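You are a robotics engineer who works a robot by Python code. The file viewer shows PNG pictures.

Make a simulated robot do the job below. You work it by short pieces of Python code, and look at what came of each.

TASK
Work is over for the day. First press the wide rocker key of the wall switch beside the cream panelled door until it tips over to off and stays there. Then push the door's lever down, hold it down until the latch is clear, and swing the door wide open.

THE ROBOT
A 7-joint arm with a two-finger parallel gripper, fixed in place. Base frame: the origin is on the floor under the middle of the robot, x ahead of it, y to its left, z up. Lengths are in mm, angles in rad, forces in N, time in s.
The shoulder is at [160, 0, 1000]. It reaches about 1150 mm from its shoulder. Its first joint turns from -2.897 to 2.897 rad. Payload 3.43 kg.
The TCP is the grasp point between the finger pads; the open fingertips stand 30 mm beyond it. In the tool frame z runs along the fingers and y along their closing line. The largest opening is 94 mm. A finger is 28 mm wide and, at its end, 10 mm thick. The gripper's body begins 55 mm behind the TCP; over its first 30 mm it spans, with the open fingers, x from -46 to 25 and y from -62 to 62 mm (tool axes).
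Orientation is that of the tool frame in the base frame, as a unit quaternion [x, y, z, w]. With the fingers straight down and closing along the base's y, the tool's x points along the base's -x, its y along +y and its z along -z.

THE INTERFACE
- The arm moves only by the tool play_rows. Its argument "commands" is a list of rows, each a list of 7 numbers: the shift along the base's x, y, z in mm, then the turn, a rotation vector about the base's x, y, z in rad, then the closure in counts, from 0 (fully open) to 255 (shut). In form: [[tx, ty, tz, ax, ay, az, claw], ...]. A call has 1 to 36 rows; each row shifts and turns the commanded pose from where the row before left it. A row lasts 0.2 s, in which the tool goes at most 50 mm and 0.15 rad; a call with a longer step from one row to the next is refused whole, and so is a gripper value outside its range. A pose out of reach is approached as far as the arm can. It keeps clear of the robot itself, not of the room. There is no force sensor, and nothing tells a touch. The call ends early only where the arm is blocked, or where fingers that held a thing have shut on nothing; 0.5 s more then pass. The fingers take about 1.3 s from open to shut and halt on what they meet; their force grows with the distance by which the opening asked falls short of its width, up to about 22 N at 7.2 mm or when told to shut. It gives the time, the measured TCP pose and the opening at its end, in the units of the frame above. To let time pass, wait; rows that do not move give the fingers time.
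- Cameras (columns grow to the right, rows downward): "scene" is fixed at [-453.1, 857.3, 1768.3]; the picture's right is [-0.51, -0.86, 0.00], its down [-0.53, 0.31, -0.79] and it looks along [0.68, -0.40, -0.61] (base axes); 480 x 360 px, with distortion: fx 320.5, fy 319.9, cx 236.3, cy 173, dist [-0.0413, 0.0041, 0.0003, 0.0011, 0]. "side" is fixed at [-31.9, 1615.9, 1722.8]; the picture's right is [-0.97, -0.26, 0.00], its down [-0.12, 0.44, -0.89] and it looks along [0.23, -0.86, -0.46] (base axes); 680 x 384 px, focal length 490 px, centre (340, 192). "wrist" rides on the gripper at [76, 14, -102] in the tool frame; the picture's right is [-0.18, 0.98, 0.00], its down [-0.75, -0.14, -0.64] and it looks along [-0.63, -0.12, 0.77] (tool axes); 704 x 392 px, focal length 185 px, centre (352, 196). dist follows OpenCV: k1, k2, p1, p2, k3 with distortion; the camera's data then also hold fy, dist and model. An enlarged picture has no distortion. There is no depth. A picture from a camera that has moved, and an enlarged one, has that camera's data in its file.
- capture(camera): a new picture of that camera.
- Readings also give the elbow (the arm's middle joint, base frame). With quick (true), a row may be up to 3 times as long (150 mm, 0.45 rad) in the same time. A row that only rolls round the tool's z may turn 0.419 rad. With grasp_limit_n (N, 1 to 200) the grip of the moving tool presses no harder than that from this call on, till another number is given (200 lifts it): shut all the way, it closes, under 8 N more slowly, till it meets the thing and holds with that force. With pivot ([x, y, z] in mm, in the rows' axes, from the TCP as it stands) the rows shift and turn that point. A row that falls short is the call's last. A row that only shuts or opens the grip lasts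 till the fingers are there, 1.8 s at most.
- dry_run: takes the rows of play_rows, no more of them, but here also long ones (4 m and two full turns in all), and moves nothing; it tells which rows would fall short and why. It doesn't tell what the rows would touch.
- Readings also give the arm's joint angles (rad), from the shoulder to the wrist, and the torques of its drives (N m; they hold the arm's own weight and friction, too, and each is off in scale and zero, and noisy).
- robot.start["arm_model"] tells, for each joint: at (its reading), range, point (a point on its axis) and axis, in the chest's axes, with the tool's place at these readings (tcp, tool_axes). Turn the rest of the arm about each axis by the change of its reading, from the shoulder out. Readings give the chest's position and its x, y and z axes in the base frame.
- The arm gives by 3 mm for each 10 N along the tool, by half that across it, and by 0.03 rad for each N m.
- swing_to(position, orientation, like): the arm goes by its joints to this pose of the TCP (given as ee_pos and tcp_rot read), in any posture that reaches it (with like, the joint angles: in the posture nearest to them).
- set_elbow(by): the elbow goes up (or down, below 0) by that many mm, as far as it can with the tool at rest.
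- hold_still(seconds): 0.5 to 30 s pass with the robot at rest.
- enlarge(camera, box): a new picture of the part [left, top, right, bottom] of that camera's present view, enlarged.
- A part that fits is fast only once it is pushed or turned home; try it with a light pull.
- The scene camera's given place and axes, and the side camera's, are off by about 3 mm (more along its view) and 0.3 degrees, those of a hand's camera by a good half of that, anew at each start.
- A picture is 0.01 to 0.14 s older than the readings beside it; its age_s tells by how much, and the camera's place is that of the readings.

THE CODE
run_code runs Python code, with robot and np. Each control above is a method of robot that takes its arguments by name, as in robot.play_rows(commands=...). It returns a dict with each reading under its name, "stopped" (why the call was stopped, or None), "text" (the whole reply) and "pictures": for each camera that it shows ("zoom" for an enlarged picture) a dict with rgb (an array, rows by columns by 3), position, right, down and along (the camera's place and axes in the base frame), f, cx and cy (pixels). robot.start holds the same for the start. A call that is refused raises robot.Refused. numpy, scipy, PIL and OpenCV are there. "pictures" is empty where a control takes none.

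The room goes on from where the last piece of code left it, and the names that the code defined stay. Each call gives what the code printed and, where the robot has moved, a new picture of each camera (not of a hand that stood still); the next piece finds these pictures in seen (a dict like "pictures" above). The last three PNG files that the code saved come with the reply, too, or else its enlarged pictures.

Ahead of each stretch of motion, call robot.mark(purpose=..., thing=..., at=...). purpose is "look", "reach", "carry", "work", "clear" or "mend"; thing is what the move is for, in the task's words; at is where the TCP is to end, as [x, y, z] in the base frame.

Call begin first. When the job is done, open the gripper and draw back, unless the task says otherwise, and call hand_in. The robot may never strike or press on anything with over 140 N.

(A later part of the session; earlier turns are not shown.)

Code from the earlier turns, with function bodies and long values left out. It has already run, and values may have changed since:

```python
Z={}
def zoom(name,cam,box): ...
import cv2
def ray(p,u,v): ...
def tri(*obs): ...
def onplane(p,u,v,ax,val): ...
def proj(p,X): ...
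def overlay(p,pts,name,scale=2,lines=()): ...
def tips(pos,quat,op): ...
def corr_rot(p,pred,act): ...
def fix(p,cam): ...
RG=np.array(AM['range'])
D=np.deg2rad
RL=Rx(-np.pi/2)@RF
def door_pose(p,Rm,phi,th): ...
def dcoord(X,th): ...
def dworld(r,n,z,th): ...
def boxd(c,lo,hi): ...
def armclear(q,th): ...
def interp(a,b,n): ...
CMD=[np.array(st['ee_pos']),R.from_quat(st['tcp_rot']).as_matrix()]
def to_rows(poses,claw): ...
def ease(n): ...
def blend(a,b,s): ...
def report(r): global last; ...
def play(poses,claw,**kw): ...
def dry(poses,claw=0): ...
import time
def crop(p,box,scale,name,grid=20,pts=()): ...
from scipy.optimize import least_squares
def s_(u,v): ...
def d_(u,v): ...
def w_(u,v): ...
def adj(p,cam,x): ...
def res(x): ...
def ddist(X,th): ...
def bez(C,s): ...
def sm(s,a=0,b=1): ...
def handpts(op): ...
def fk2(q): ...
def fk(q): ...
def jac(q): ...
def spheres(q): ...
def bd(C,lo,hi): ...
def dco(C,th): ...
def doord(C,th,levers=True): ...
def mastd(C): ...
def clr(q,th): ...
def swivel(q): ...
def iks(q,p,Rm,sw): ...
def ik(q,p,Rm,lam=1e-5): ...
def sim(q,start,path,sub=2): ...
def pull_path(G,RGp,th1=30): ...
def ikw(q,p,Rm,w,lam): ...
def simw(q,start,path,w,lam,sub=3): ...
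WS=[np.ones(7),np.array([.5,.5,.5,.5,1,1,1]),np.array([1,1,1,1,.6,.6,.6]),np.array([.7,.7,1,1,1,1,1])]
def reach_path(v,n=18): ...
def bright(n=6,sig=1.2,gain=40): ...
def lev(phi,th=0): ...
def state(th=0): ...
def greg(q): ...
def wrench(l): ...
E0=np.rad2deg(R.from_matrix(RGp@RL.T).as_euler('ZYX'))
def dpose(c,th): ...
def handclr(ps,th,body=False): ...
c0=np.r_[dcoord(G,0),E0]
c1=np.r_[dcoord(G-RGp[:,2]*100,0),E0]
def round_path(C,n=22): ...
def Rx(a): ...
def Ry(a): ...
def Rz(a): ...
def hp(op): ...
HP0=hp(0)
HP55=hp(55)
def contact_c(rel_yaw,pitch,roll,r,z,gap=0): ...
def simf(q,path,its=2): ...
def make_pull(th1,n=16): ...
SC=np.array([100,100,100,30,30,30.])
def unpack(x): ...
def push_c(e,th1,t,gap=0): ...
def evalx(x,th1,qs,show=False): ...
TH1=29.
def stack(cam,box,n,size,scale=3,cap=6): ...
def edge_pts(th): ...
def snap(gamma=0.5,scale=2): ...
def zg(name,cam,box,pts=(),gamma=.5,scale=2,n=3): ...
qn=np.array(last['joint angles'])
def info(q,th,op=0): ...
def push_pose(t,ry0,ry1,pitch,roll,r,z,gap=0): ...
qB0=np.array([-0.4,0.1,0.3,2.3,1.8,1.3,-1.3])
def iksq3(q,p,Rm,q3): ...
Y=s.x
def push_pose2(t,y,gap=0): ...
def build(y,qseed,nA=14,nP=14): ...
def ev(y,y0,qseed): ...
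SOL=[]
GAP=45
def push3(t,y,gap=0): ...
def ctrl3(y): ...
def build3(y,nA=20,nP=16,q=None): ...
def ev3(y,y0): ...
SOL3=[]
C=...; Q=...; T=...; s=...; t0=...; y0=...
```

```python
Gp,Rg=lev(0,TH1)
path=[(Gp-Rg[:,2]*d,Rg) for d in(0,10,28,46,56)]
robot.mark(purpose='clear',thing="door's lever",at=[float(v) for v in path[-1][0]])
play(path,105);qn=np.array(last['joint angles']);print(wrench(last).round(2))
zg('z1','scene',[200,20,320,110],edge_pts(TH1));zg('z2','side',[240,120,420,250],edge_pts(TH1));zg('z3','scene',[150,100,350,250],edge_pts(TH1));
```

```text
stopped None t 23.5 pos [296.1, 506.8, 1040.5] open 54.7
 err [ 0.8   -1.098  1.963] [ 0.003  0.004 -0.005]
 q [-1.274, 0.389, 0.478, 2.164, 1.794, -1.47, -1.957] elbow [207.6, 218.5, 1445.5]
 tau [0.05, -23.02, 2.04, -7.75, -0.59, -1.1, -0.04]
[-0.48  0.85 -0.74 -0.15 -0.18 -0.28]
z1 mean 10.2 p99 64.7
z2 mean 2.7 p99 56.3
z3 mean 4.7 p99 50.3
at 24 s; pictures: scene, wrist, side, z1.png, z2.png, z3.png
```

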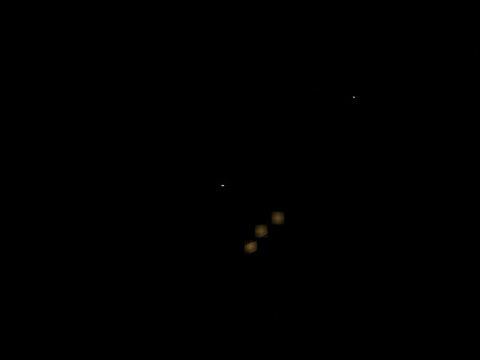

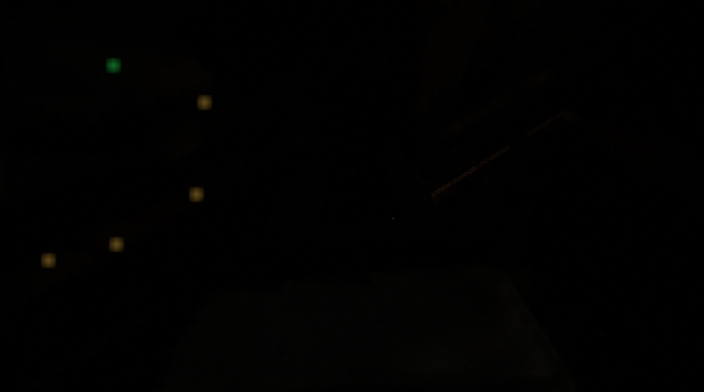

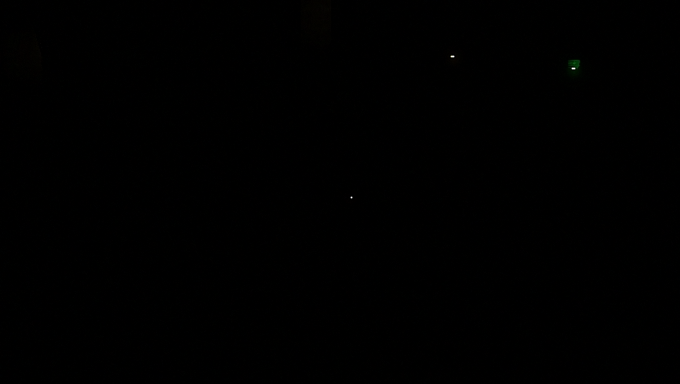

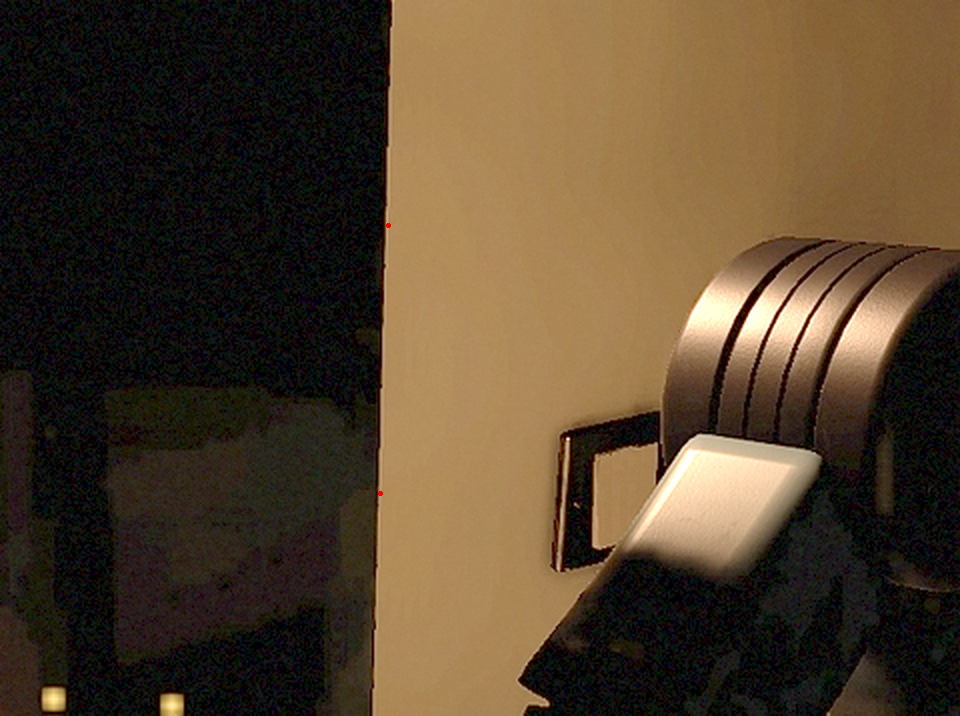

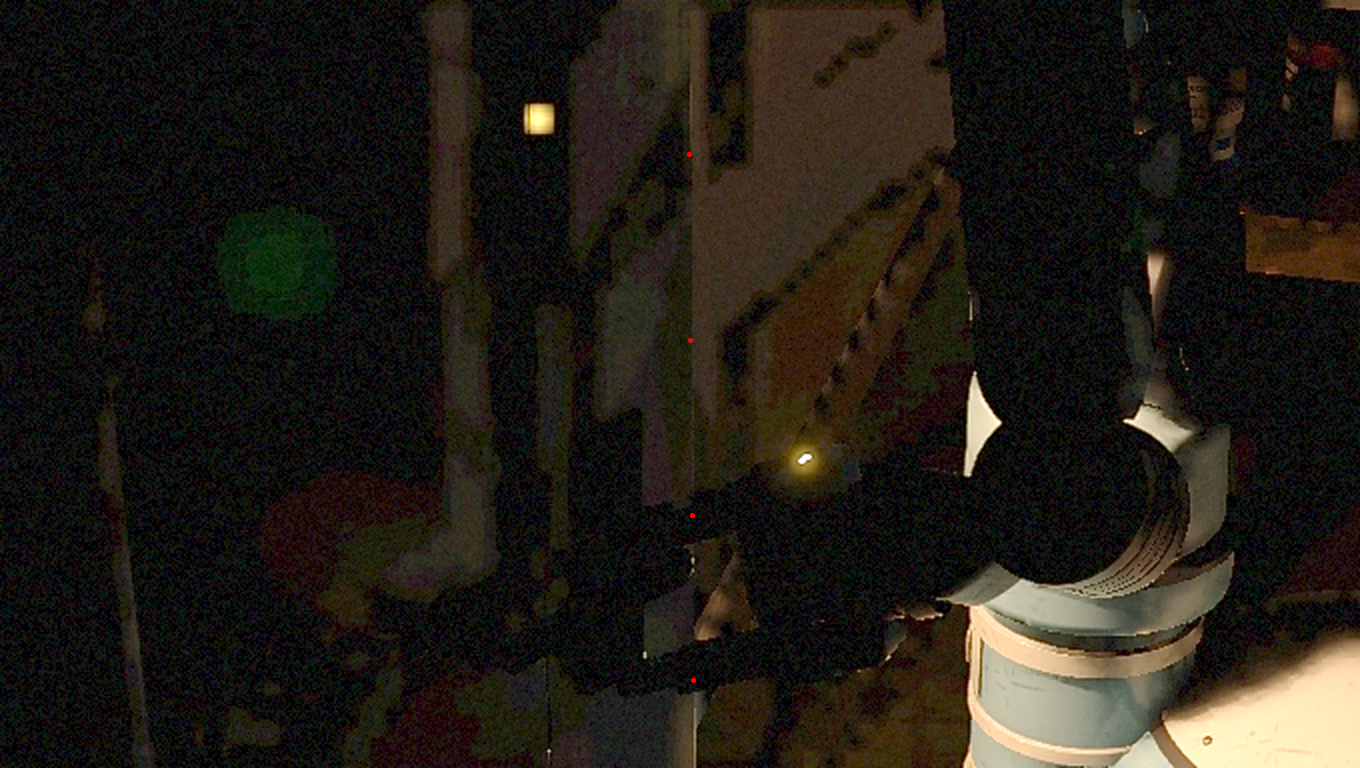

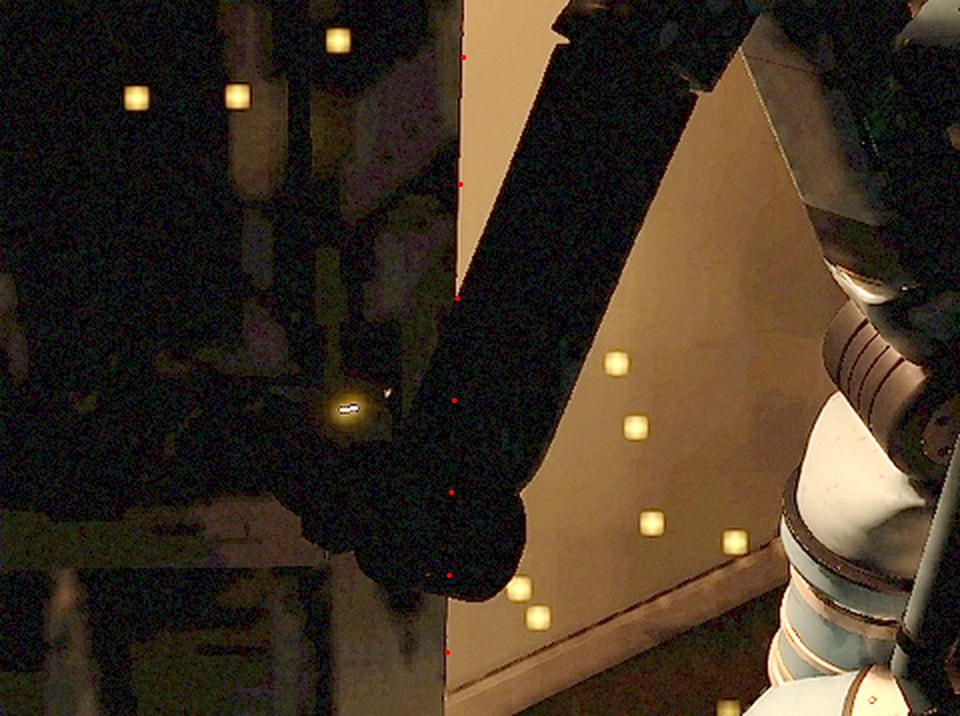

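```python
c0b=np.r_[dcoord(CMD[0],D(TH1)),E0]
def doord(C,th,levers=True):
    c=dco(C,th);d=bd(c,[0,-52,0],[783,-5,2050])
    if levers:d=np.minimum(np.minimum(d,bd(c,[600,-118,1008],[730,-52,1030])),bd(c,[600,-5,1008],[728,59,1028])+22)
    return d
def ctrl3(y):
    e=y[24:];return [c0b]+list(y[:24].reshape(4,6)*SC)+[contact_c(e[0]*30-12,e[4]*30,e[7]*30,e[9]*100+15,e[10]*100,GAP)]
y0=np.r_[(np.array([[760,120,1040,32,35,18],[870,110,1080,32,45,30],[875,-60,1160,40,45,65],[870,-130,1210,68,38,88]])/SC).ravel(),np.array([108,140,198,205,20,20,5,88,95])/30,7.4,12.4]
def ev4(y,y0):return np.r_[ev3(y,y0),(y[24]-y0[24])*3]
s=least_squares(ev4,y0,args=(y0,),max_nfev=40,diff_step=1e-3);Y=s.x;print(s.cost)
C,F,Q,T=build3(Y);print(np.array(C).round(),Y[24:33]*30,Y[33:])
for i,(q,t) in enumerate(zip(Q,T)):print(i,round(t),info(q,t,55 if i<8 else 0))
nR=17
rpath=[dpose(bez(C,s),TH1) for s in(0.6*ease(nR)+0.4*np.linspace(0,1,nR+1)[1:])]
for w in WS:
    Qw=simw(qn,tuple(CMD),rpath+F[20:],w,1e-4);print(Qw[nR-1].round(2),np.min([clr(q,D(TH1)) for q in Qw[:nR]],0),Qw[-1].round(2),np.min([clr(q,D(t)) for q,t in zip(Qw[nR:],T[20:])],0))
dry(rpath);dry(rpath+F[20:]);
```

```text
2.0383897758193896
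[[ 663.   94. 1039.   30.   22.   12.]
 [ 766.  107. 1062.   26.   40.   27.]
 [ 895.  103.  936.   25.   57.   41.]
 [ 866.   12. 1204.   33.   57.   74.]
 [ 875. -131. 1194.   67.   50.   92.]
 [ 784. -111. 1246.   95.   21.  142.]] [107.16  131.179 190.634 209.8    20.57   16.235   2.977 141.755  71.267] [ 7.409 12.357]
0 29 [ 689.   96. 1041.] [-1.26  0.34  0.52  2.2   1.87 -1.43 -1.9 ] sw -9 door 114 mast 74 hand 50 body 100 wall 359
1 29 [ 715.   98. 1040.] [-1.24  0.29  0.55  2.23  1.96 -1.37 -1.85] sw -9 door 128 mast 71 hand 45 body 100 wall 371
2 29 [ 741.   98. 1038.] [-1.22  0.24  0.57  2.27  2.03 -1.32 -1.79] sw -7 door 134 mast 63 hand 46 body 96 wall 382
3 29 [ 764.   95. 1037.] [-1.2   0.19  0.59  2.31  2.1  -1.26 -1.75] sw -6 door 139 mast 55 hand 50 body 96 wall 391
4 29 [ 786.   91. 1038.] [-1.18  0.13  0.61  2.35  2.16 -1.19 -1.71] sw -4 door 134 mast 47 hand 48 body 89 wall 397
5 29 [ 805.   84. 1042.] [-1.16  0.06  0.61  2.39  2.23 -1.13 -1.69] sw -2 door 129 mast 40 hand 41 body 76 wall 400
6 29 [ 821.   74. 1050.] [-1.14 -0.02  0.6   2.42  2.29 -1.07 -1.69] sw 0 door 124 mast 38 hand 40 body 68 wall 400
7 29 [ 834.   62. 1061.] [-1.12 -0.11  0.58  2.45  2.35 -1.02 -1.71] sw 3 door 117 mast 38 hand 46 body 67 wall 397
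8 29 [ 844.   48. 1076.] [-1.11 -0.19  0.53  2.47  2.4  -0.98 -1.75] sw 6 door 111 mast 45 hand 50 body 71 wall 404
9 29 [ 852.   32. 1093.] [-1.11 -0.27  0.48  2.48  2.44 -0.94 -1.8 ] sw 9 door 104 mast 55 hand 49 body 72 wall 394
10 29 [ 857.   14. 1111.] [-1.11 -0.35  0.41  2.49  2.46 -0.91 -1.85] sw 10 door 99 mast 65 hand 46 body 68 wall 380
11 29 [ 859.   -5. 1130.] [-1.11 -0.42  0.33  2.49  2.47 -0.87 -1.89] sw 11 door 94 mast 79 hand 47 body 61 wall 365
12 29 [ 858.  -25. 1149.] [-1.12 -0.47  0.25  2.49  2.47 -0.82 -1.93] sw 10 door 92 mast 94 hand 45 body 54 wall 347
13 29 [ 856.  -45. 1167.] [-1.12 -0.52  0.17  2.49  2.47 -0.76 -1.96] sw 8 door 93 mast 113 hand 42 body 43 wall 328
14 29 [ 851.  -64. 1184.] [-1.14 -0.56  0.08  2.49  2.46 -0.68 -1.98] sw 4 door 96 mast 134 hand 41 body 41 wall 310
15 29 [ 843.  -82. 1199.] [-1.16 -0.59 -0.01  2.49  2.45 -0.58 -2.  ] sw 0 door 96 mast 159 hand 42 body 42 wall 291
16 29 [ 834.  -96. 1212.] [-1.19 -0.61 -0.11  2.49  2.45 -0.47 -2.  ] sw -7 door 96 mast 184 hand 41 body 41 wall 274
17 29 [ 821. -107. 1223.] [-1.24 -0.62 -0.22  2.49  2.47 -0.33 -2.  ] sw -15 door 96 mast 212 hand 44 body 45 wall 255
18 29 [ 804. -112. 1234.] [-1.33 -0.63 -0.35  2.49  2.5  -0.18 -1.98] sw -22 door 93 mast 239 hand 41 body 50 wall 237
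19 29 [ 784. -111. 1246.] [-1.48 -0.63 -0.5   2.49  2.55 -0.03 -1.95] sw -29 door 85 mast 265 hand 36 body 46 wall 224
20 29 [ 768.  -71. 1246.] [-1.8  -0.68 -0.66  2.46  2.5  -0.07 -2.01] sw -40 door 59 mast 270 hand -6 body 24 wall 235
21 33 [ 767.  -72. 1246.] [-1.72 -0.62 -0.52  2.48  2.51 -0.   -2.  ] sw -29 door 62 mast 229 hand -6 body 24 wall 275
22 37 [ 766.  -74. 1246.] [-1.65 -0.55 -0.38  2.49  2.51  0.06 -1.99] sw -19 door 65 mast 193 hand -6 body 25 wall 314
23 40 [ 764.  -75. 1245.] [-1.58 -0.48 -0.25  2.48  2.51  0.13 -2.01] sw -10 door 68 mast 162 hand -6 body 27 wall 351
24 44 [ 762.  -76. 1245.] [-1.51 -0.41 -0.12  2.46  2.52  0.2  -2.04] sw -4 door 72 mast 130 hand -6 body 31 wall 386
25 48 [ 759.  -76. 1244.] [-1.44 -0.33  0.01  2.42  2.53  0.27 -2.1 ] sw 0 door 76 mast 102 hand -5 body 36 wall 418
26 52 [ 756.  -76. 1244.] [-1.38 -0.25  0.12  2.37  2.54  0.33 -2.17] sw 2 door 80 mast 78 hand -6 body 41 wall 445
27 56 [ 753.  -78. 1243.] [-1.35 -0.17  0.2   2.3   2.54  0.38 -2.27] sw 2 door 87 mast 63 hand -6 body 49 wall 454
28 59 [ 749.  -79. 1243.] [-1.33 -0.07  0.26  2.23  2.53  0.42 -2.36] sw 1 door 93 mast 57 hand -6 body 57 wall 446
29 63 [ 745.  -79. 1242.] [-1.34  0.03  0.29  2.14  2.5   0.45 -2.45] sw 0 door 96 mast 56 hand -6 body 65 wall 436
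30 67 [ 741.  -78. 1241.] [-1.35  0.13  0.31  2.03  2.44  0.47 -2.52] sw -2 door 97 mast 60 hand -6 body 71 wall 427
31 71 [ 737.  -79. 1241.] [-1.37  0.23  0.32  1.92  2.38  0.49 -2.57] sw -4 door 97 mast 67 hand -6 body 65 wall 420
32 75 [ 734.  -79. 1240.] [-1.39  0.33  0.33  1.8   2.3   0.5  -2.61] sw -6 door 95 mast 54 hand -5 body 58 wall 414
33 78 [ 731.  -78. 1239.] [-1.41  0.43  0.33  1.66  2.22  0.5  -2.65] sw -8 door 91 mast 54 hand -5 body 53 wall 411
34 82 [ 728.  -78. 1238.] [-1.43  0.53  0.33  1.51  2.15  0.5  -2.67] sw -10 door 87 mast 55 hand -5 body 47 wall 411
35 86 [ 726.  -78. 1237.] [-1.46  0.63  0.32  1.36  2.08  0.49 -2.69] sw -11 door 84 mast 56 hand -5 body 41 wall 415
[-1.47 -0.63 -0.5   2.49  2.62 -0.03 -2.02] [86. 39.] [-1.59  0.62  0.11  1.36  2.11  0.56 -2.61] [59. 21.]
[-1.47 -0.63 -0.49  2.49  2.8  -0.02 -2.19] [86. 38.] [-1.72  0.62 -0.09  1.36  2.14  0.63 -2.53] [ 59. -10.]
[-1.48 -0.63 -0.5   2.49  2.53 -0.03 -1.92] [86. 38.] [-1.49  0.63  0.28  1.36  2.09  0.5  -2.68] [59. 49.]
[-1.47 -0.63 -0.5   2.49  2.62 -0.03 -2.02] [86. 39.] [-1.6   0.62  0.1   1.36  2.11  0.56 -2.6 ] [59. 20.]
rows 17 max step 41.2 0.178 every row is in reach
rows 33 max step 50.3 0.209 every row is in reach
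at 24 s; pictures: scene, wrist, side
```

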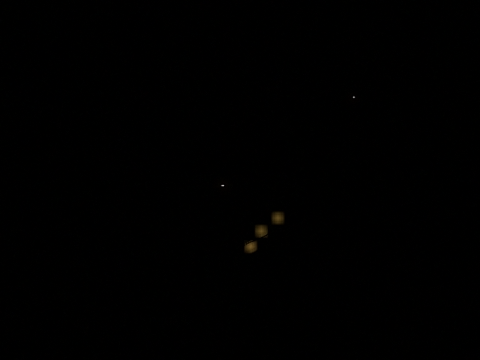

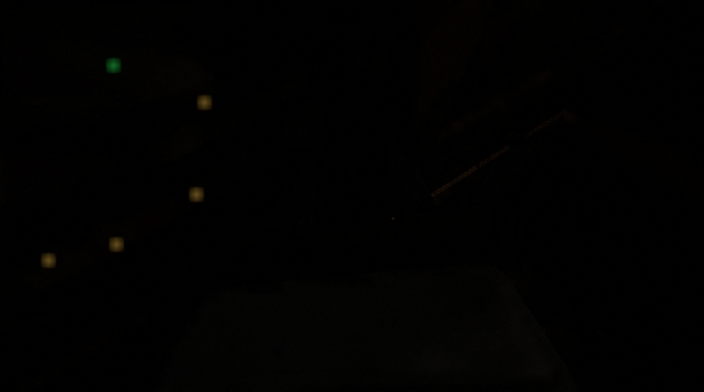

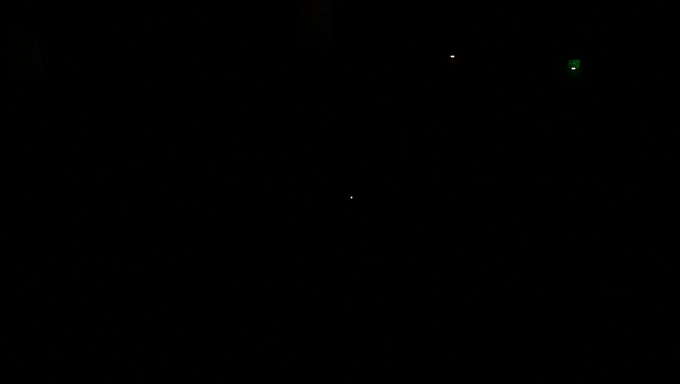

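```python
def ev4(y,y0):return np.r_[ev3(y,y0),(y[24]-103/30)*3,(y[31]-y[32])*3,(y[31]-3.1)*1.0,(y[8]-10.5)*.3]
y1=Y.copy();y1[31]=y1[32]=3.2;y1[24]=103/30
s=least_squares(ev4,y1,args=(y0,),max_nfev=40,diff_step=1e-3);Y=s.x;print(s.cost)
C,F,Q,T=build3(Y);print(np.array(C).round(),Y[24:33]*30,Y[33:])
for i,(q,t) in enumerate(zip(Q,T)):
    if i%2:print(i,round(t),info(q,t,55 if i<8 else 0))
def retime(f,n,k=0.6):
    ss=np.linspace(0,1,201);P=[f(s) for s in ss]
    L=np.r_[0,np.cumsum([np.hypot(np.linalg.norm(b[0]-a[0])/50,np.linalg.norm(cv2.Rodrigues(b[1]@a[1].T)[0])/.15) for a,b in zip(P,P[1:])])]
    v=np.minimum(1,np.minimum(np.arange(1,n+1),np.arange(n,0,-1))/3);u=np.cumsum(v)/v.sum()
    return [f(s) for s in np.interp(u*L[-1],L,ss)]
nR=18;rpath=retime(lambda s:dpose(bez(C,s),TH1),nR)
for w in WS:
    Qw=simw(qn,tuple(CMD),rpath+F[20:],w,1e-4);print(Qw[nR-1].round(2),np.min([clr(q,D(TH1)) for q in Qw[:nR]],0),Qw[-1].round(2),np.min([clr(q,D(t)) for q,t in zip(Qw[nR:],T[20:])],0))
print([round(doord(p+HP55@Rm.T,D(TH1)).min()) for p,Rm in rpath])
dry(rpath);dry(rpath+F[20:]);
```

```text
1.9557167990208357
[[ 663.   94. 1039.   30.   22.   12.]
 [ 767.  106. 1056.   23.   44.   26.]
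 [ 894.  112.  974.   21.   60.   39.]
 [ 864.   -1. 1177.   33.   58.   70.]
 [ 876. -138. 1188.   66.   51.   90.]
 [ 784. -102. 1243.   91.   23.   91.]] [102.688 131.393 193.105 205.212  22.598  19.997   5.356  91.218  91.411] [ 7.417 12.311]
1 29 [ 716.   98. 1041.] [-1.23  0.29  0.55  2.22  1.99 -1.37 -1.87] sw -9 door 127 mast 73 hand 44 body 100 wall 371
3 29 [ 765.   96. 1041.] [-1.18  0.18  0.6   2.29  2.15 -1.25 -1.79] sw -6 door 138 mast 56 hand 51 body 95 wall 391
5 29 [ 805.   84. 1048.] [-1.13  0.04  0.62  2.36  2.29 -1.13 -1.76] sw -1 door 127 mast 41 hand 41 body 73 wall 400
7 29 [ 834.   62. 1066.] [-1.1  -0.12  0.58  2.42  2.41 -1.02 -1.81] sw 4 door 113 mast 39 hand 45 body 62 wall 396
9 29 [ 851.   30. 1094.] [-1.08 -0.27  0.47  2.46  2.49 -0.95 -1.91] sw 9 door 99 mast 55 hand 48 body 66 wall 392
11 29 [ 858.   -9. 1128.] [-1.09 -0.41  0.32  2.48  2.51 -0.87 -2.02] sw 10 door 89 mast 82 hand 47 body 59 wall 362
13 29 [ 856.  -49. 1162.] [-1.12 -0.51  0.15  2.49  2.48 -0.77 -2.15] sw 7 door 90 mast 116 hand 42 body 45 wall 325
15 29 [ 844.  -84. 1192.] [-1.18 -0.58 -0.03  2.49  2.43 -0.62 -2.27] sw -1 door 94 mast 159 hand 44 body 44 wall 290
17 29 [ 821. -104. 1218.] [-1.28 -0.62 -0.22  2.49  2.35 -0.39 -2.37] sw -14 door 92 mast 203 hand 44 body 44 wall 258
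19 29 [ 784. -102. 1243.] [-1.34 -0.59 -0.36  2.49  2.25 -0.05 -2.43] sw -21 door 76 mast 240 hand 33 body 34 wall 237
21 33 [ 768.  -66. 1242.] [-1.62 -0.58 -0.42  2.48  2.24 -0.03 -2.45] sw -22 door 56 mast 211 hand -6 body 25 wall 293
23 40 [ 765.  -72. 1242.] [-1.49 -0.47 -0.16  2.47  2.3   0.09 -2.39] sw -6 door 64 mast 150 hand -5 body 30 wall 368
25 48 [ 760.  -77. 1241.] [-1.39 -0.34  0.06  2.41  2.37  0.22 -2.4 ] sw 1 door 75 mast 96 hand -5 body 40 wall 433
27 56 [ 753.  -80. 1240.] [-1.34 -0.17  0.21  2.29  2.43  0.32 -2.46] sw 2 door 87 mast 61 hand -6 body 52 wall 455
29 63 [ 746.  -80. 1239.] [-1.36  0.02  0.28  2.12  2.41  0.39 -2.51] sw 0 door 95 mast 54 hand -6 body 64 wall 437
31 71 [ 738.  -79. 1237.] [-1.38  0.22  0.32  1.91  2.33  0.43 -2.5 ] sw -4 door 96 mast 64 hand -6 body 64 wall 421
33 78 [ 733.  -79. 1236.] [-1.4   0.42  0.36  1.66  2.25  0.42 -2.48] sw -9 door 93 mast 54 hand -5 body 53 wall 411
35 86 [ 729.  -79. 1234.] [-1.45  0.62  0.37  1.38  2.22  0.37 -2.48] sw -12 door 88 mast 55 hand -5 body 45 wall 415
[-1.33 -0.59 -0.36  2.49  2.34 -0.05 -2.51] [77. 39.] [-1.57  0.6   0.17  1.38  2.19  0.43 -2.36] [54. 24.]
[-1.32 -0.58 -0.35  2.49  2.51 -0.04 -2.68] [77. 39.] [-1.69  0.6  -0.01  1.38  2.19  0.5  -2.26] [54. -5.]
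[-1.34 -0.59 -0.36  2.49  2.23 -0.05 -2.41] [77. 38.] [-1.47  0.62  0.34  1.38  2.21  0.38 -2.46] [54. 50.]
[-1.33 -0.59 -0.36  2.49  2.34 -0.05 -2.51] [77. 39.] [-1.57  0.6   0.18  1.38  2.19  0.43 -2.36] [54. 24.]
[51, 50, 44, 48, 50, 43, 41, 52, 53, 37, 33, 27, 20, 21, 19, 13, 9, 6]
rows 18 max step 40.1 0.135 every row is in reach
rows 34 max step 50.4 0.209 every row is in reach
at 24 s; pictures: scene, wrist, side
```

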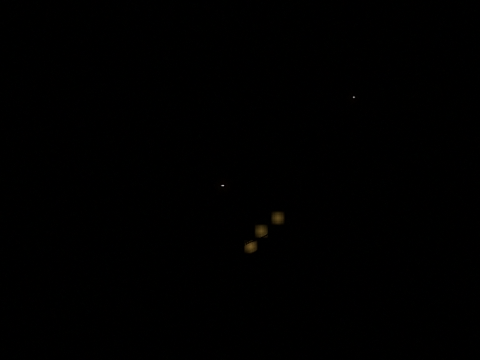

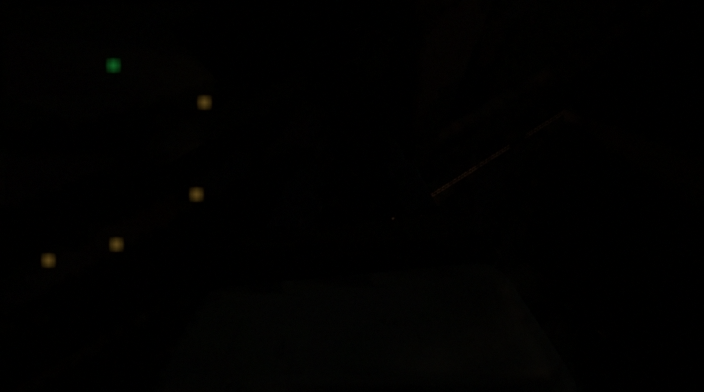

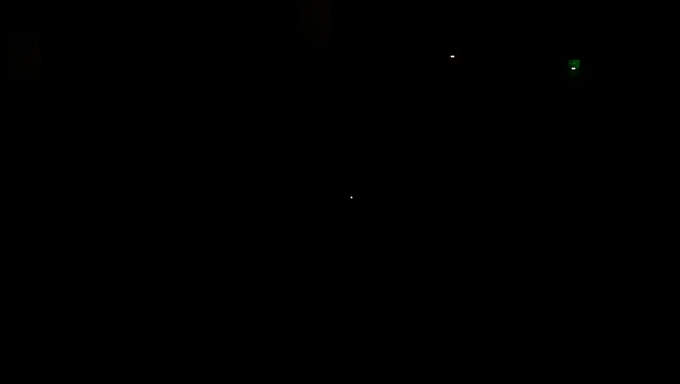

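```python
def leverd(ps,op):
    P=np.array([[x,sy*(op/2+t),z] for x in(-14,0,14) for sy in(-1,1) for t in(0,10) for z in(30,20,10,0)])
    return bd(dco(ps[0]+P@ps[1].T,D(TH1)),[600,-5,1008],[728,59,1028]).min()
ld_=[(round(leverd(p,55)),round(leverd(p,0))) for p in rpath[:7]];print(ld_)
claw=[105]*4+[165,225]+[255]*(nR-6)
if min(a for a,b in ld_)>=10 and min(b for a,b in ld_[3:])>=10:
    robot.mark(purpose='reach',thing='cream panelled door',at=[float(v) for v in push3(TH1,Y)[0]])
    play(rpath,claw);qn=np.array(last['joint angles']);print(info(qn,TH1))
    zg('z1','scene',[200,20,360,140],edge_pts(TH1));zg('z2','side',[260,30,480,180],edge_pts(TH1));zg('z3','wrist',[150,0,600,260],edge_pts(TH1)[8:14]+[dworld(781.6,-46,z,D(TH1)) for z in range(900,1500,50)]);
```

```text
[(20, 6), (19, 6), (15, 7), (18, 14), (32, 27), (53, 51), (67, 72)]
stopped None t 27.7 pos [405.9, 305.7, 1245.3] open 0.0
 err [-1.163 -1.243  2.714] [-0.004 -0.001  0.   ]
 q [-1.356, -0.595, -0.365, 2.484, 2.255, -0.073, -2.433] elbow [121.8, -246.3, 1432.2]
 tau [0.14, 5.68, 2.6, -12.34, 0.09, 0.87, -0.08]
[ 785. -102. 1246.] [-1.36 -0.6  -0.36  2.48  2.26 -0.07 -2.43] sw -21 door 77 mast 240 hand 34 body 34 wall 237
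z1 mean 9.1 p99 40.3
z2 mean 3.4 p99 40.0
z3 mean 29.5 p99 127.0
at 28 s; pictures: scene, wrist, side, z1.png, z2.png, z3.png
```

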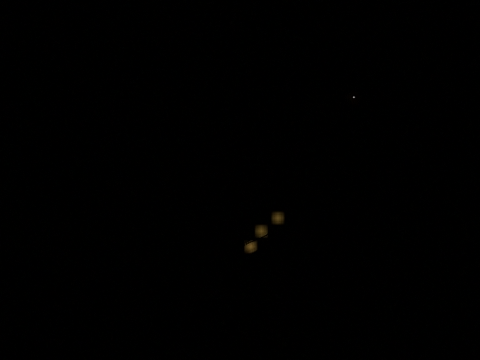

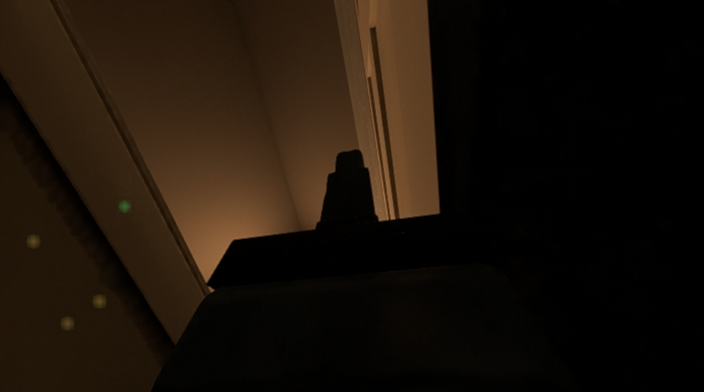

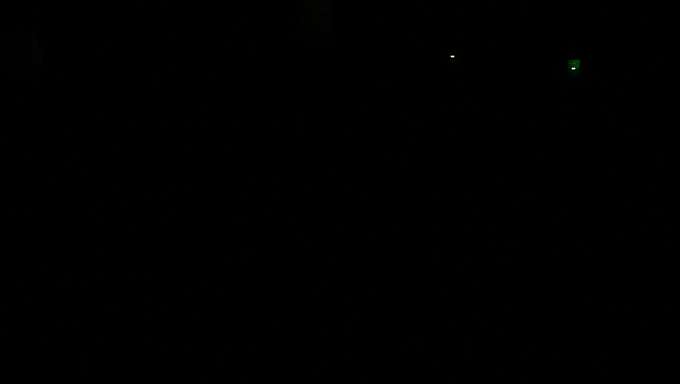

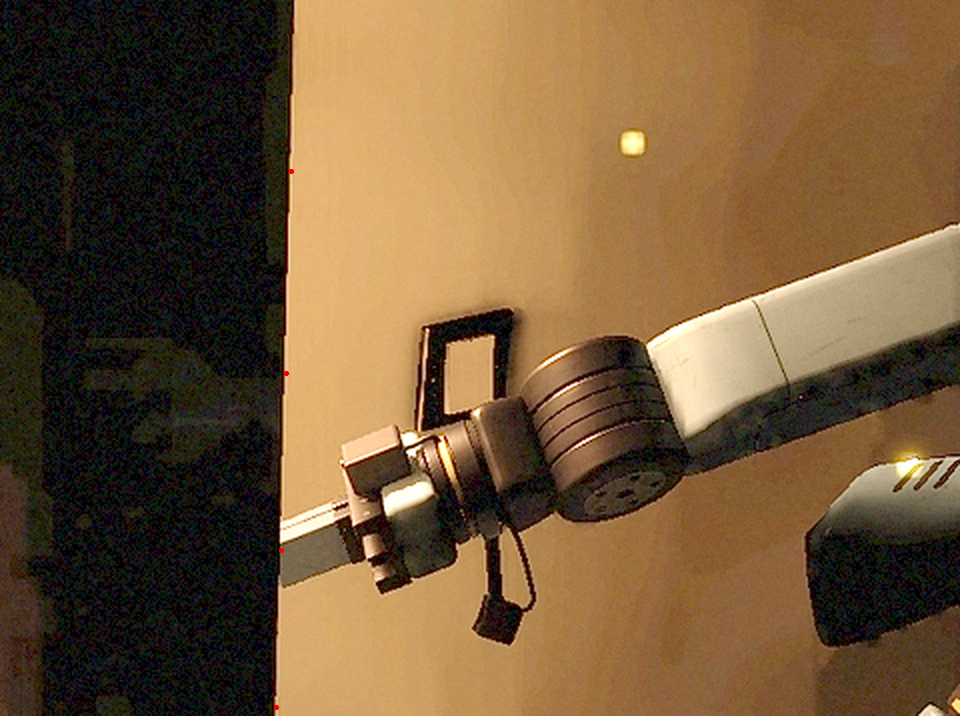

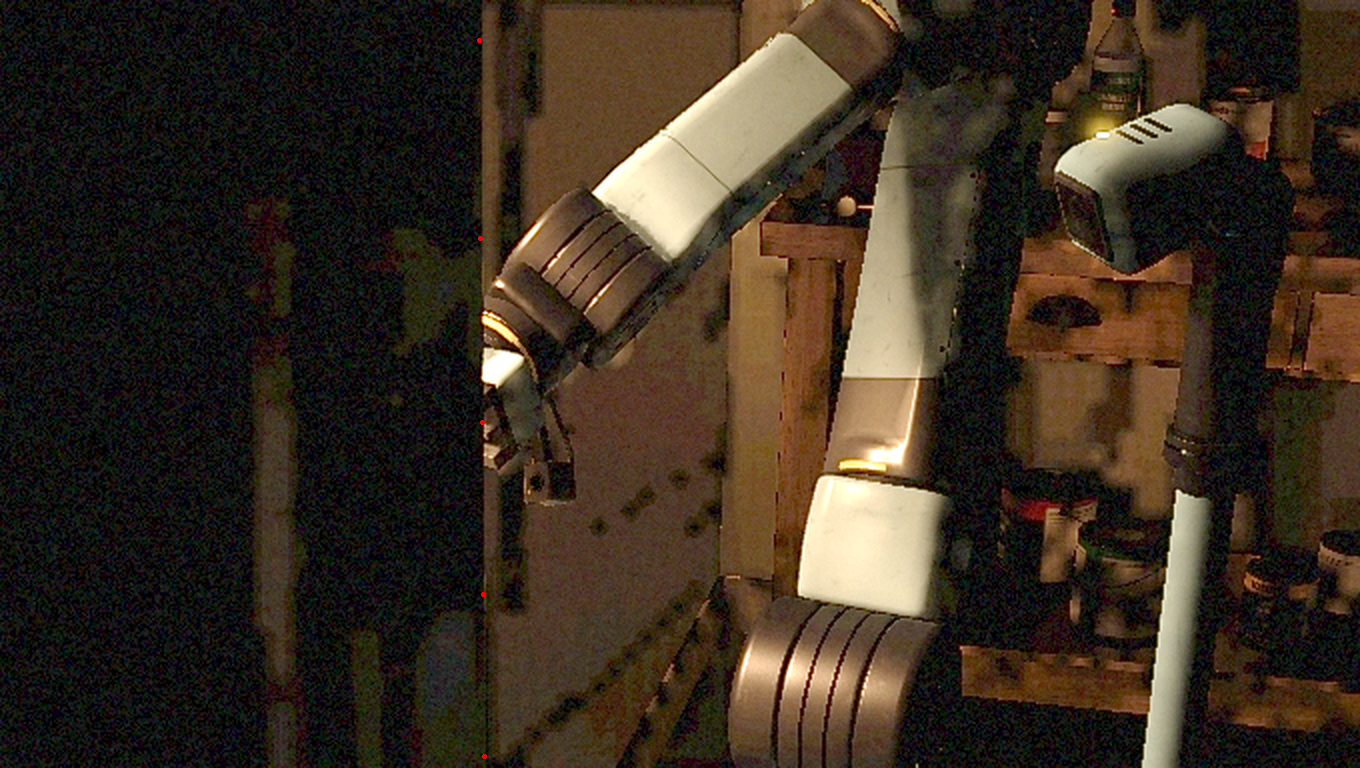

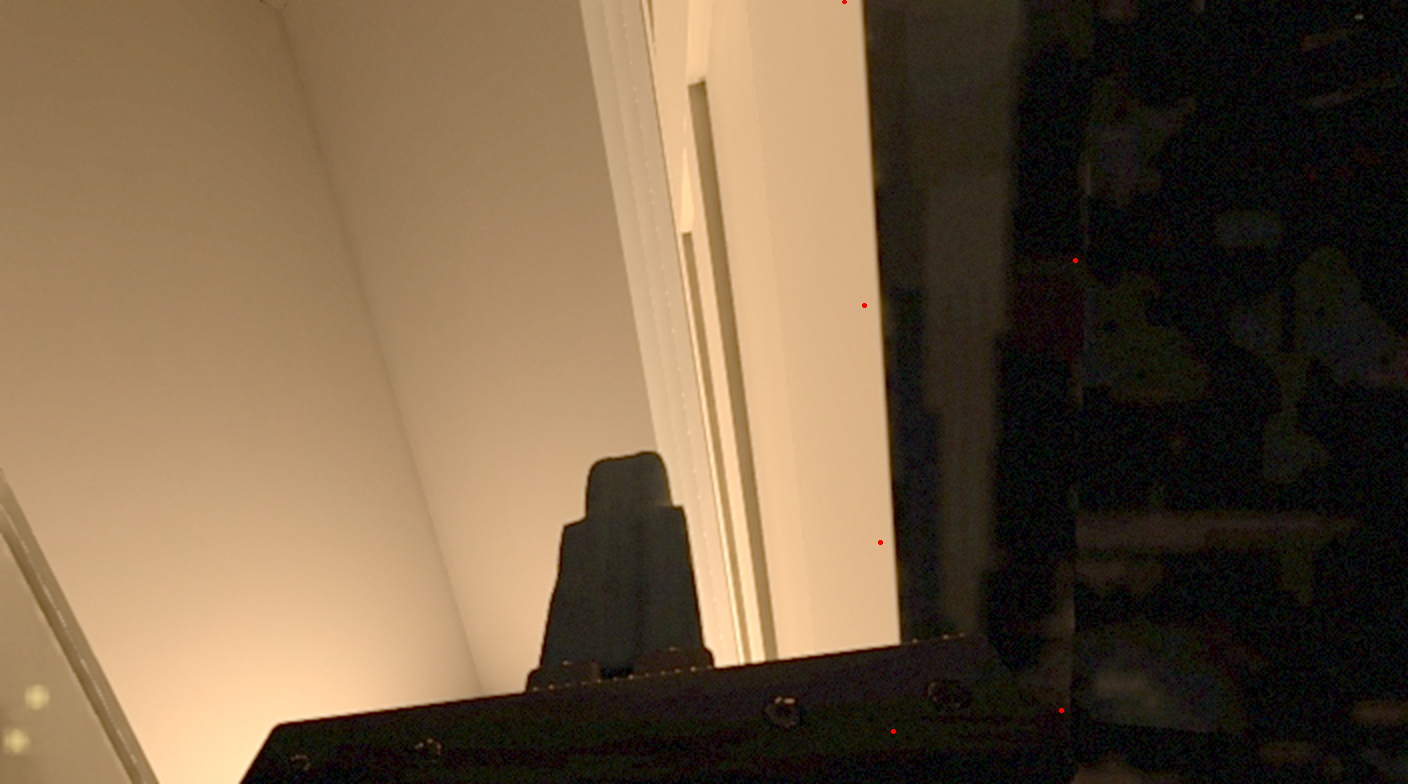

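```python
wz=Z['z3']
for uv in((863,2),(883,320),(901,635)):
    o,d=ray(wz,uv[0]/2,uv[1]/2);a=dcoord(o,D(TH1));b=dcoord(o+d,D(TH1))-a;print('back corner',(a+b*(781.6-a[0])/b[0]).round(1))
NB=-43.5;THE=87.
cS=np.array(ctrl3(Y)[-1])
def tipc(ry,pitch,roll,r,z,n):
    Rm=Rz(D(ry))@Ry(D(pitch))@Rx(D(roll))@RL;T=HP0[:4]@Rm.T;up=Rm[:,2]*30
    return np.array([r+up[1],n+T[:,0].min(),z-up[2],ry,pitch,roll])
r_s,z_s=Y[33]*100+15,Y[34]*100
v=np.r_[.5,.8,.9,.9,1.0,1.3,1.7,2.1,2.5,[2.8]*6,np.linspace(2.7,.25,21)]
gap0=(46+GAP+NB);g_deg=np.rad2deg(gap0/745);A_=np.cumsum(v)/v.sum()*(THE-TH1+g_deg)
def push4(x):
    P=[];T=[]
    for a in A_:
        t=TH1+max(0,a-g_deg);gap=gap0*max(0,1-a/g_deg);s=a/A_[-1]
        ry=float(bez([cS[3],*(x[:4]*30)],s))+8*sm(a,0,2*g_deg);pitch=float(bez([cS[4],*(x[4:6]*30)],s))
        P.append(dpose(tipc(ry,pitch,cS[5],r_s-(r_s-738)*min(1,a/g_deg),z_s,NB-gap),t));T.append(t)
    return P,T
x0=np.array([135,165,195,200,20,8])/30
def ev5(x):
    P,T=push4(x);Q=simf(qn,P,3);out=list((np.diff(np.vstack([qn,Q]),axis=0)*np.array([1,1.5,1,1,.5,.4,.4])).ravel()*2)+list((x-x0)*.2)
    for f,q,t in zip(P,Q,T):
        Cs,rs=spheres(q);dd=(doord(Cs,D(t))-rs).min();dm=(mastd(Cs)-rs).min();hx=f[0]+HP0@f[1].T;dh=doord(hx[HP0[:,2]<-50],D(t)).min()
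        out+=[max(0,45-dd)/15,max(0,75-dm)/20,max(0,18-dh)/10,max(0,q[3]-2.5)*25]+list(np.maximum(0,np.maximum(RG[:,0]+.3-q,q-RG[:,1]+.3))[[0,1,2,4,5,6]]*5)
    return np.array(out)
s=least_squares(ev5,x0,max_nfev=30,diff_step=1e-3);X5=s.x;print(X5*30,s.cost)
PP,TT=push4(X5);Q=simw(qn,tuple(CMD),PP,WS[2],1e-4)
for i,(q,t) in enumerate(zip(Q,TT)):
    if i<6 or i%3==2:print(i,round(t,1),info(q,t))
for w in WS:
    Qw=simw(qn,tuple(CMD),PP,w,1e-4);print(Qw[-1].round(2),np.min([clr(q,D(t)) for q,t in zip(Qw,TT)],0))
print(np.array(to_rows(PP,255))[:6].round(2));dry(PP,255);
```

```text
back corner [ 781.6  -42.9 1150.8]
back corner [ 781.6  -42.6 1203.4]
back corner [ 781.6  -42.7 1273.6]
[130.267 166.213 209.514 206.415  20.143   3.283] 455.3012101947828
0 29.0 [ 782.  -95. 1243.] [-1.38 -0.59 -0.38  2.49  2.25 -0.05 -2.44] sw -21 door 73 mast 241 hand 27 body 33 wall 240
1 29.0 [ 777.  -86. 1242.] [-1.45 -0.59 -0.42  2.48  2.24 -0.05 -2.45] sw -23 door 67 mast 242 hand 17 body 30 wall 243
2 29.0 [ 772.  -76. 1242.] [-1.56 -0.6  -0.48  2.48  2.23 -0.06 -2.48] sw -27 door 60 mast 245 hand 6 body 26 wall 246
3 29.0 [ 767.  -66. 1242.] [-1.67 -0.62 -0.55  2.47  2.22 -0.07 -2.51] sw -31 door 53 mast 249 hand -3 body 22 wall 249
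4 29.6 [ 765.  -62. 1242.] [-1.78 -0.65 -0.61  2.46  2.2  -0.09 -2.53] sw -35 door 50 mast 251 hand -8 body 21 wall 255
5 30.9 [ 764.  -65. 1242.] [-1.88 -0.68 -0.65  2.46  2.2  -0.11 -2.56] sw -39 door 53 mast 250 hand -8 body 22 wall 265
8 37.5 [ 760.  -72. 1242.] [-2.05 -0.64 -0.66  2.45  2.2  -0.05 -2.57] sw -36 door 64 mast 215 hand -8 body 29 wall 290
11 46.2 [ 752.  -77. 1241.] [-2.31 -0.5  -0.76  2.39  2.2   0.09 -2.57] sw -28 door 79 mast 177 hand -8 body 44 wall 274
14 54.9 [ 743.  -77. 1240.] [-2.81 -0.39 -1.13  2.25  2.11  0.22 -2.53] sw -25 door 92 mast 164 hand -8 body 59 wall 263
17 62.9 [ 734.  -77. 1238.] [-3.39 -0.46 -1.59  2.06  1.99  0.24 -2.53] sw -31 door 93 mast 178 hand -8 body 58 wall 237
20 69.8 [ 728.  -77. 1237.] [-3.7  -0.67 -1.71  1.86  1.85  0.14 -2.56] sw -43 door 88 mast 228 hand -8 body 45 wall 198
23 75.5 [ 724.  -76. 1236.] [-3.85 -0.97 -1.6   1.68  1.69 -0.08 -2.64] sw -63 door 82 mast 256 hand -8 body 36 wall 168
26 80.1 [ 722.  -76. 1235.] [-3.98 -1.1  -1.56  1.52  1.7  -0.16 -2.78] sw -71 door 77 mast 247 hand -8 body 31 wall 188
29 83.5 [ 721.  -75. 1234.] [-4.06 -1.13 -1.59  1.4   1.69 -0.15 -2.8 ] sw -73 door 75 mast 240 hand -8 body 29 wall 216
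32 85.8 [ 721.  -75. 1233.] [-4.13 -1.11 -1.67  1.32  1.65 -0.1  -2.73] sw -69 door 75 mast 234 hand -8 body 29 wall 241
35 87.0 [ 721.  -75. 1233.] [-4.16 -1.07 -1.76  1.27  1.62 -0.05 -2.64] sw -65 door 75 mast 231 hand -8 body 30 wall 257
[-4.18 -1.01 -1.86  1.28  1.44  0.02 -2.37] [ 51. 161.]
[-4.2  -0.97 -1.94  1.28  1.57  0.08 -2.44] [ 51. 147.]
[-4.16 -1.07 -1.76  1.27  1.62 -0.05 -2.64] [ 51. 163.]
[-4.2  -0.97 -1.93  1.28  1.57  0.08 -2.44] [ 51. 159.]
[[ -4.12   5.32  -0.02   0.    -0.     0.03 255.  ]
 [ -6.17   8.34  -0.03   0.    -0.     0.05 255.  ]
 [ -6.51   9.26  -0.04   0.    -0.     0.06 255.  ]
 [ -6.36   9.33  -0.05   0.    -0.     0.07 255.  ]
 [ -8.98   7.42  -0.05   0.    -0.     0.06 255.  ]
 [-13.61   7.16  -0.08   0.    -0.     0.07 255.  ]]
rows 36 max step 38.1 0.075 would fall short: row 21 (row 21: the arm would meet the robot's body; short by 7.0 mm and 0.0 rad; another posture of the arm reaches the last pose)
at 28 s; pictures: scene, wrist, side
```

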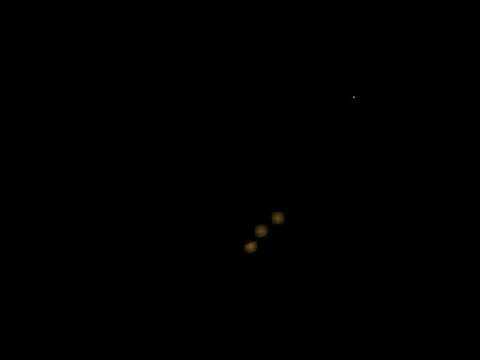

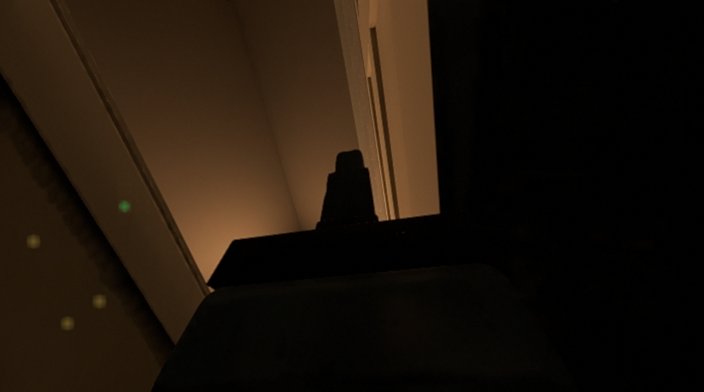

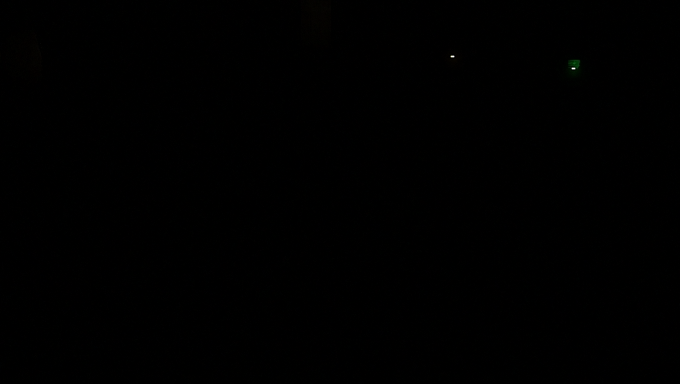

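```python
def push4(x):
    P=[];T=[]
    for a in A_:
        t=TH1+max(0,a-g_deg);gap=gap0*max(0,1-a/g_deg);s=a/A_[-1]
        ry=float(bez([cS[3],*(x[:4]*30)],s));pitch=float(bez([cS[4],*(x[4:6]*30)],s))
        P.append(dpose(tipc(ry,pitch,cS[5],r_s-(r_s-738)*min(1,a/g_deg),z_s,NB-gap),t));T.append(t)
    return P,T
pq=fk(qn)[:2];QI=[iks(qn,*pq,swivel(qn)+D(d)) for d in(-1.5,1.5)]
WV=[np.array([1,1,1,1,k,k,k]) for k in(.45,.55,.75)]
for x in[(120,160,195,205,20,5),(125,165,195,205,20,5),(125,165,200,215,20,5),(130,165,195,205,20,5),(130,170,200,210,20,5),(120,175,205,215,20,5),(115,175,215,215,20,5),(125,175,205,215,20,5),(120,165,210,220,20,5),(130,160,195,220,20,5)]:
    PP,TT=push4(np.array(x)/30);o=[]
    for q_,w in[(qn,WV[1]),(qn,WV[0]),(qn,WV[2]),(QI[0],WV[1]),(QI[1],WV[1])]:
        Qw=simw(q_,tuple(CMD),PP,w,1e-4,2);c=np.min([clr(q,D(t)) for q,t in zip(Qw,TT)],0);o.append('q1 %.2f q3 %.2f mast %d |'%(Qw[-1,0],Qw[-1,2],c[1]))
    print(x,*o,'door',c[0]);dry(PP,255)
```

```text
(120, 160, 195, 205, 20, 5) q1 -1.45 q3 0.39 mast 55 | q1 -1.43 q3 0.42 mast 56 | q1 -1.47 q3 0.36 mast 50 | q1 -1.36 q3 0.56 mast 54 | q1 -1.68 q3 0.01 mast -3 | door 49.0
rows 36 max step 37.3 0.064 every row is in reach
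(125, 165, 195, 205, 20, 5) q1 -1.66 q3 0.05 mast 2 | q1 -1.65 q3 0.06 mast 4 | q1 -1.67 q3 0.03 mast -1 | q1 -1.54 q3 0.24 mast 34 | q1 -1.92 q3 -0.38 mast -63 | door 49.0
rows 36 max step 37.5 0.068 every row is in reach
(125, 165, 200, 215, 20, 5) q1 -1.69 q3 -0.08 mast -4 | q1 -1.68 q3 -0.08 mast -4 | q1 -1.69 q3 -0.09 mast -5 | q1 -1.55 q3 0.14 mast 31 | q1 -1.94 q3 -0.54 mast -77 | door 49.0
rows 36 max step 37.5 0.07 every row is in reach
(130, 165, 195, 205, 20, 5) q1 -1.76 q3 -0.12 mast -23 | q1 -1.75 q3 -0.11 mast -22 | q1 -1.77 q3 -0.13 mast -26 | q1 -1.63 q3 0.09 mast 9 | q1 -2.01 q3 -0.55 mast -86 | door 49.0
rows 36 max step 37.6 0.069 every row is in reach
(130, 170, 200, 210, 20, 5) q1 -1.90 q3 -0.40 mast -59 | q1 -1.90 q3 -0.41 mast -61 | q1 -1.89 q3 -0.39 mast -57 | q1 -1.76 q3 -0.16 mast -22 | q1 -2.15 q3 -0.89 mast -84 | door 49.0
rows 36 max step 37.7 0.075 every row is in reach
(120, 175, 205, 215, 20, 5) q1 -1.83 q3 -0.33 mast -40 | q1 -1.84 q3 -0.35 mast -44 | q1 -1.81 q3 -0.30 mast -35 | q1 -1.68 q3 -0.06 mast 1 | q1 -2.09 q3 -0.85 mast -88 | door 49.0
rows 36 max step 37.6 0.082 every row is in reach
(115, 175, 215, 215, 20, 5) q1 -1.82 q3 -0.32 mast -34 | q1 -1.84 q3 -0.35 mast -39 | q1 -1.80 q3 -0.27 mast -27 | q1 -1.66 q3 -0.04 mast 9 | q1 -2.11 q3 -0.88 mast -85 | door 48.0
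rows 36 max step 37.6 0.091 every row is in reach
(125, 175, 205, 215, 20, 5) q1 -1.92 q3 -0.49 mast -65 | q1 -1.93 q3 -0.51 mast -69 | q1 -1.90 q3 -0.46 mast -60 | q1 -1.77 q3 -0.22 mast -24 | q1 -4.16 q3 -1.64 mast 122 | door 49.0
rows 36 max step 37.7 0.081 every row is in reach
(120, 165, 210, 220, 20, 5) q1 -1.69 q3 -0.12 mast -2 | q1 -1.69 q3 -0.13 mast -3 | q1 -1.68 q3 -0.11 mast 1 | q1 -1.56 q3 0.11 mast 36 | q1 -1.94 q3 -0.60 mast -79 | door 49.0
rows 36 max step 37.5 0.08 every row is in reach
(130, 160, 195, 220, 20, 5) q1 -1.61 q3 0.01 mast 12 | q1 -1.60 q3 0.04 mast 15 | q1 -1.63 q3 -0.02 mast 9 | q1 -1.50 q3 0.22 mast 41 | q1 -1.84 q3 -0.40 mast -55 | door 49.0
rows 36 max step 37.5 0.065 every row is in reach
at 28 s; pictures: scene, wrist, side
```

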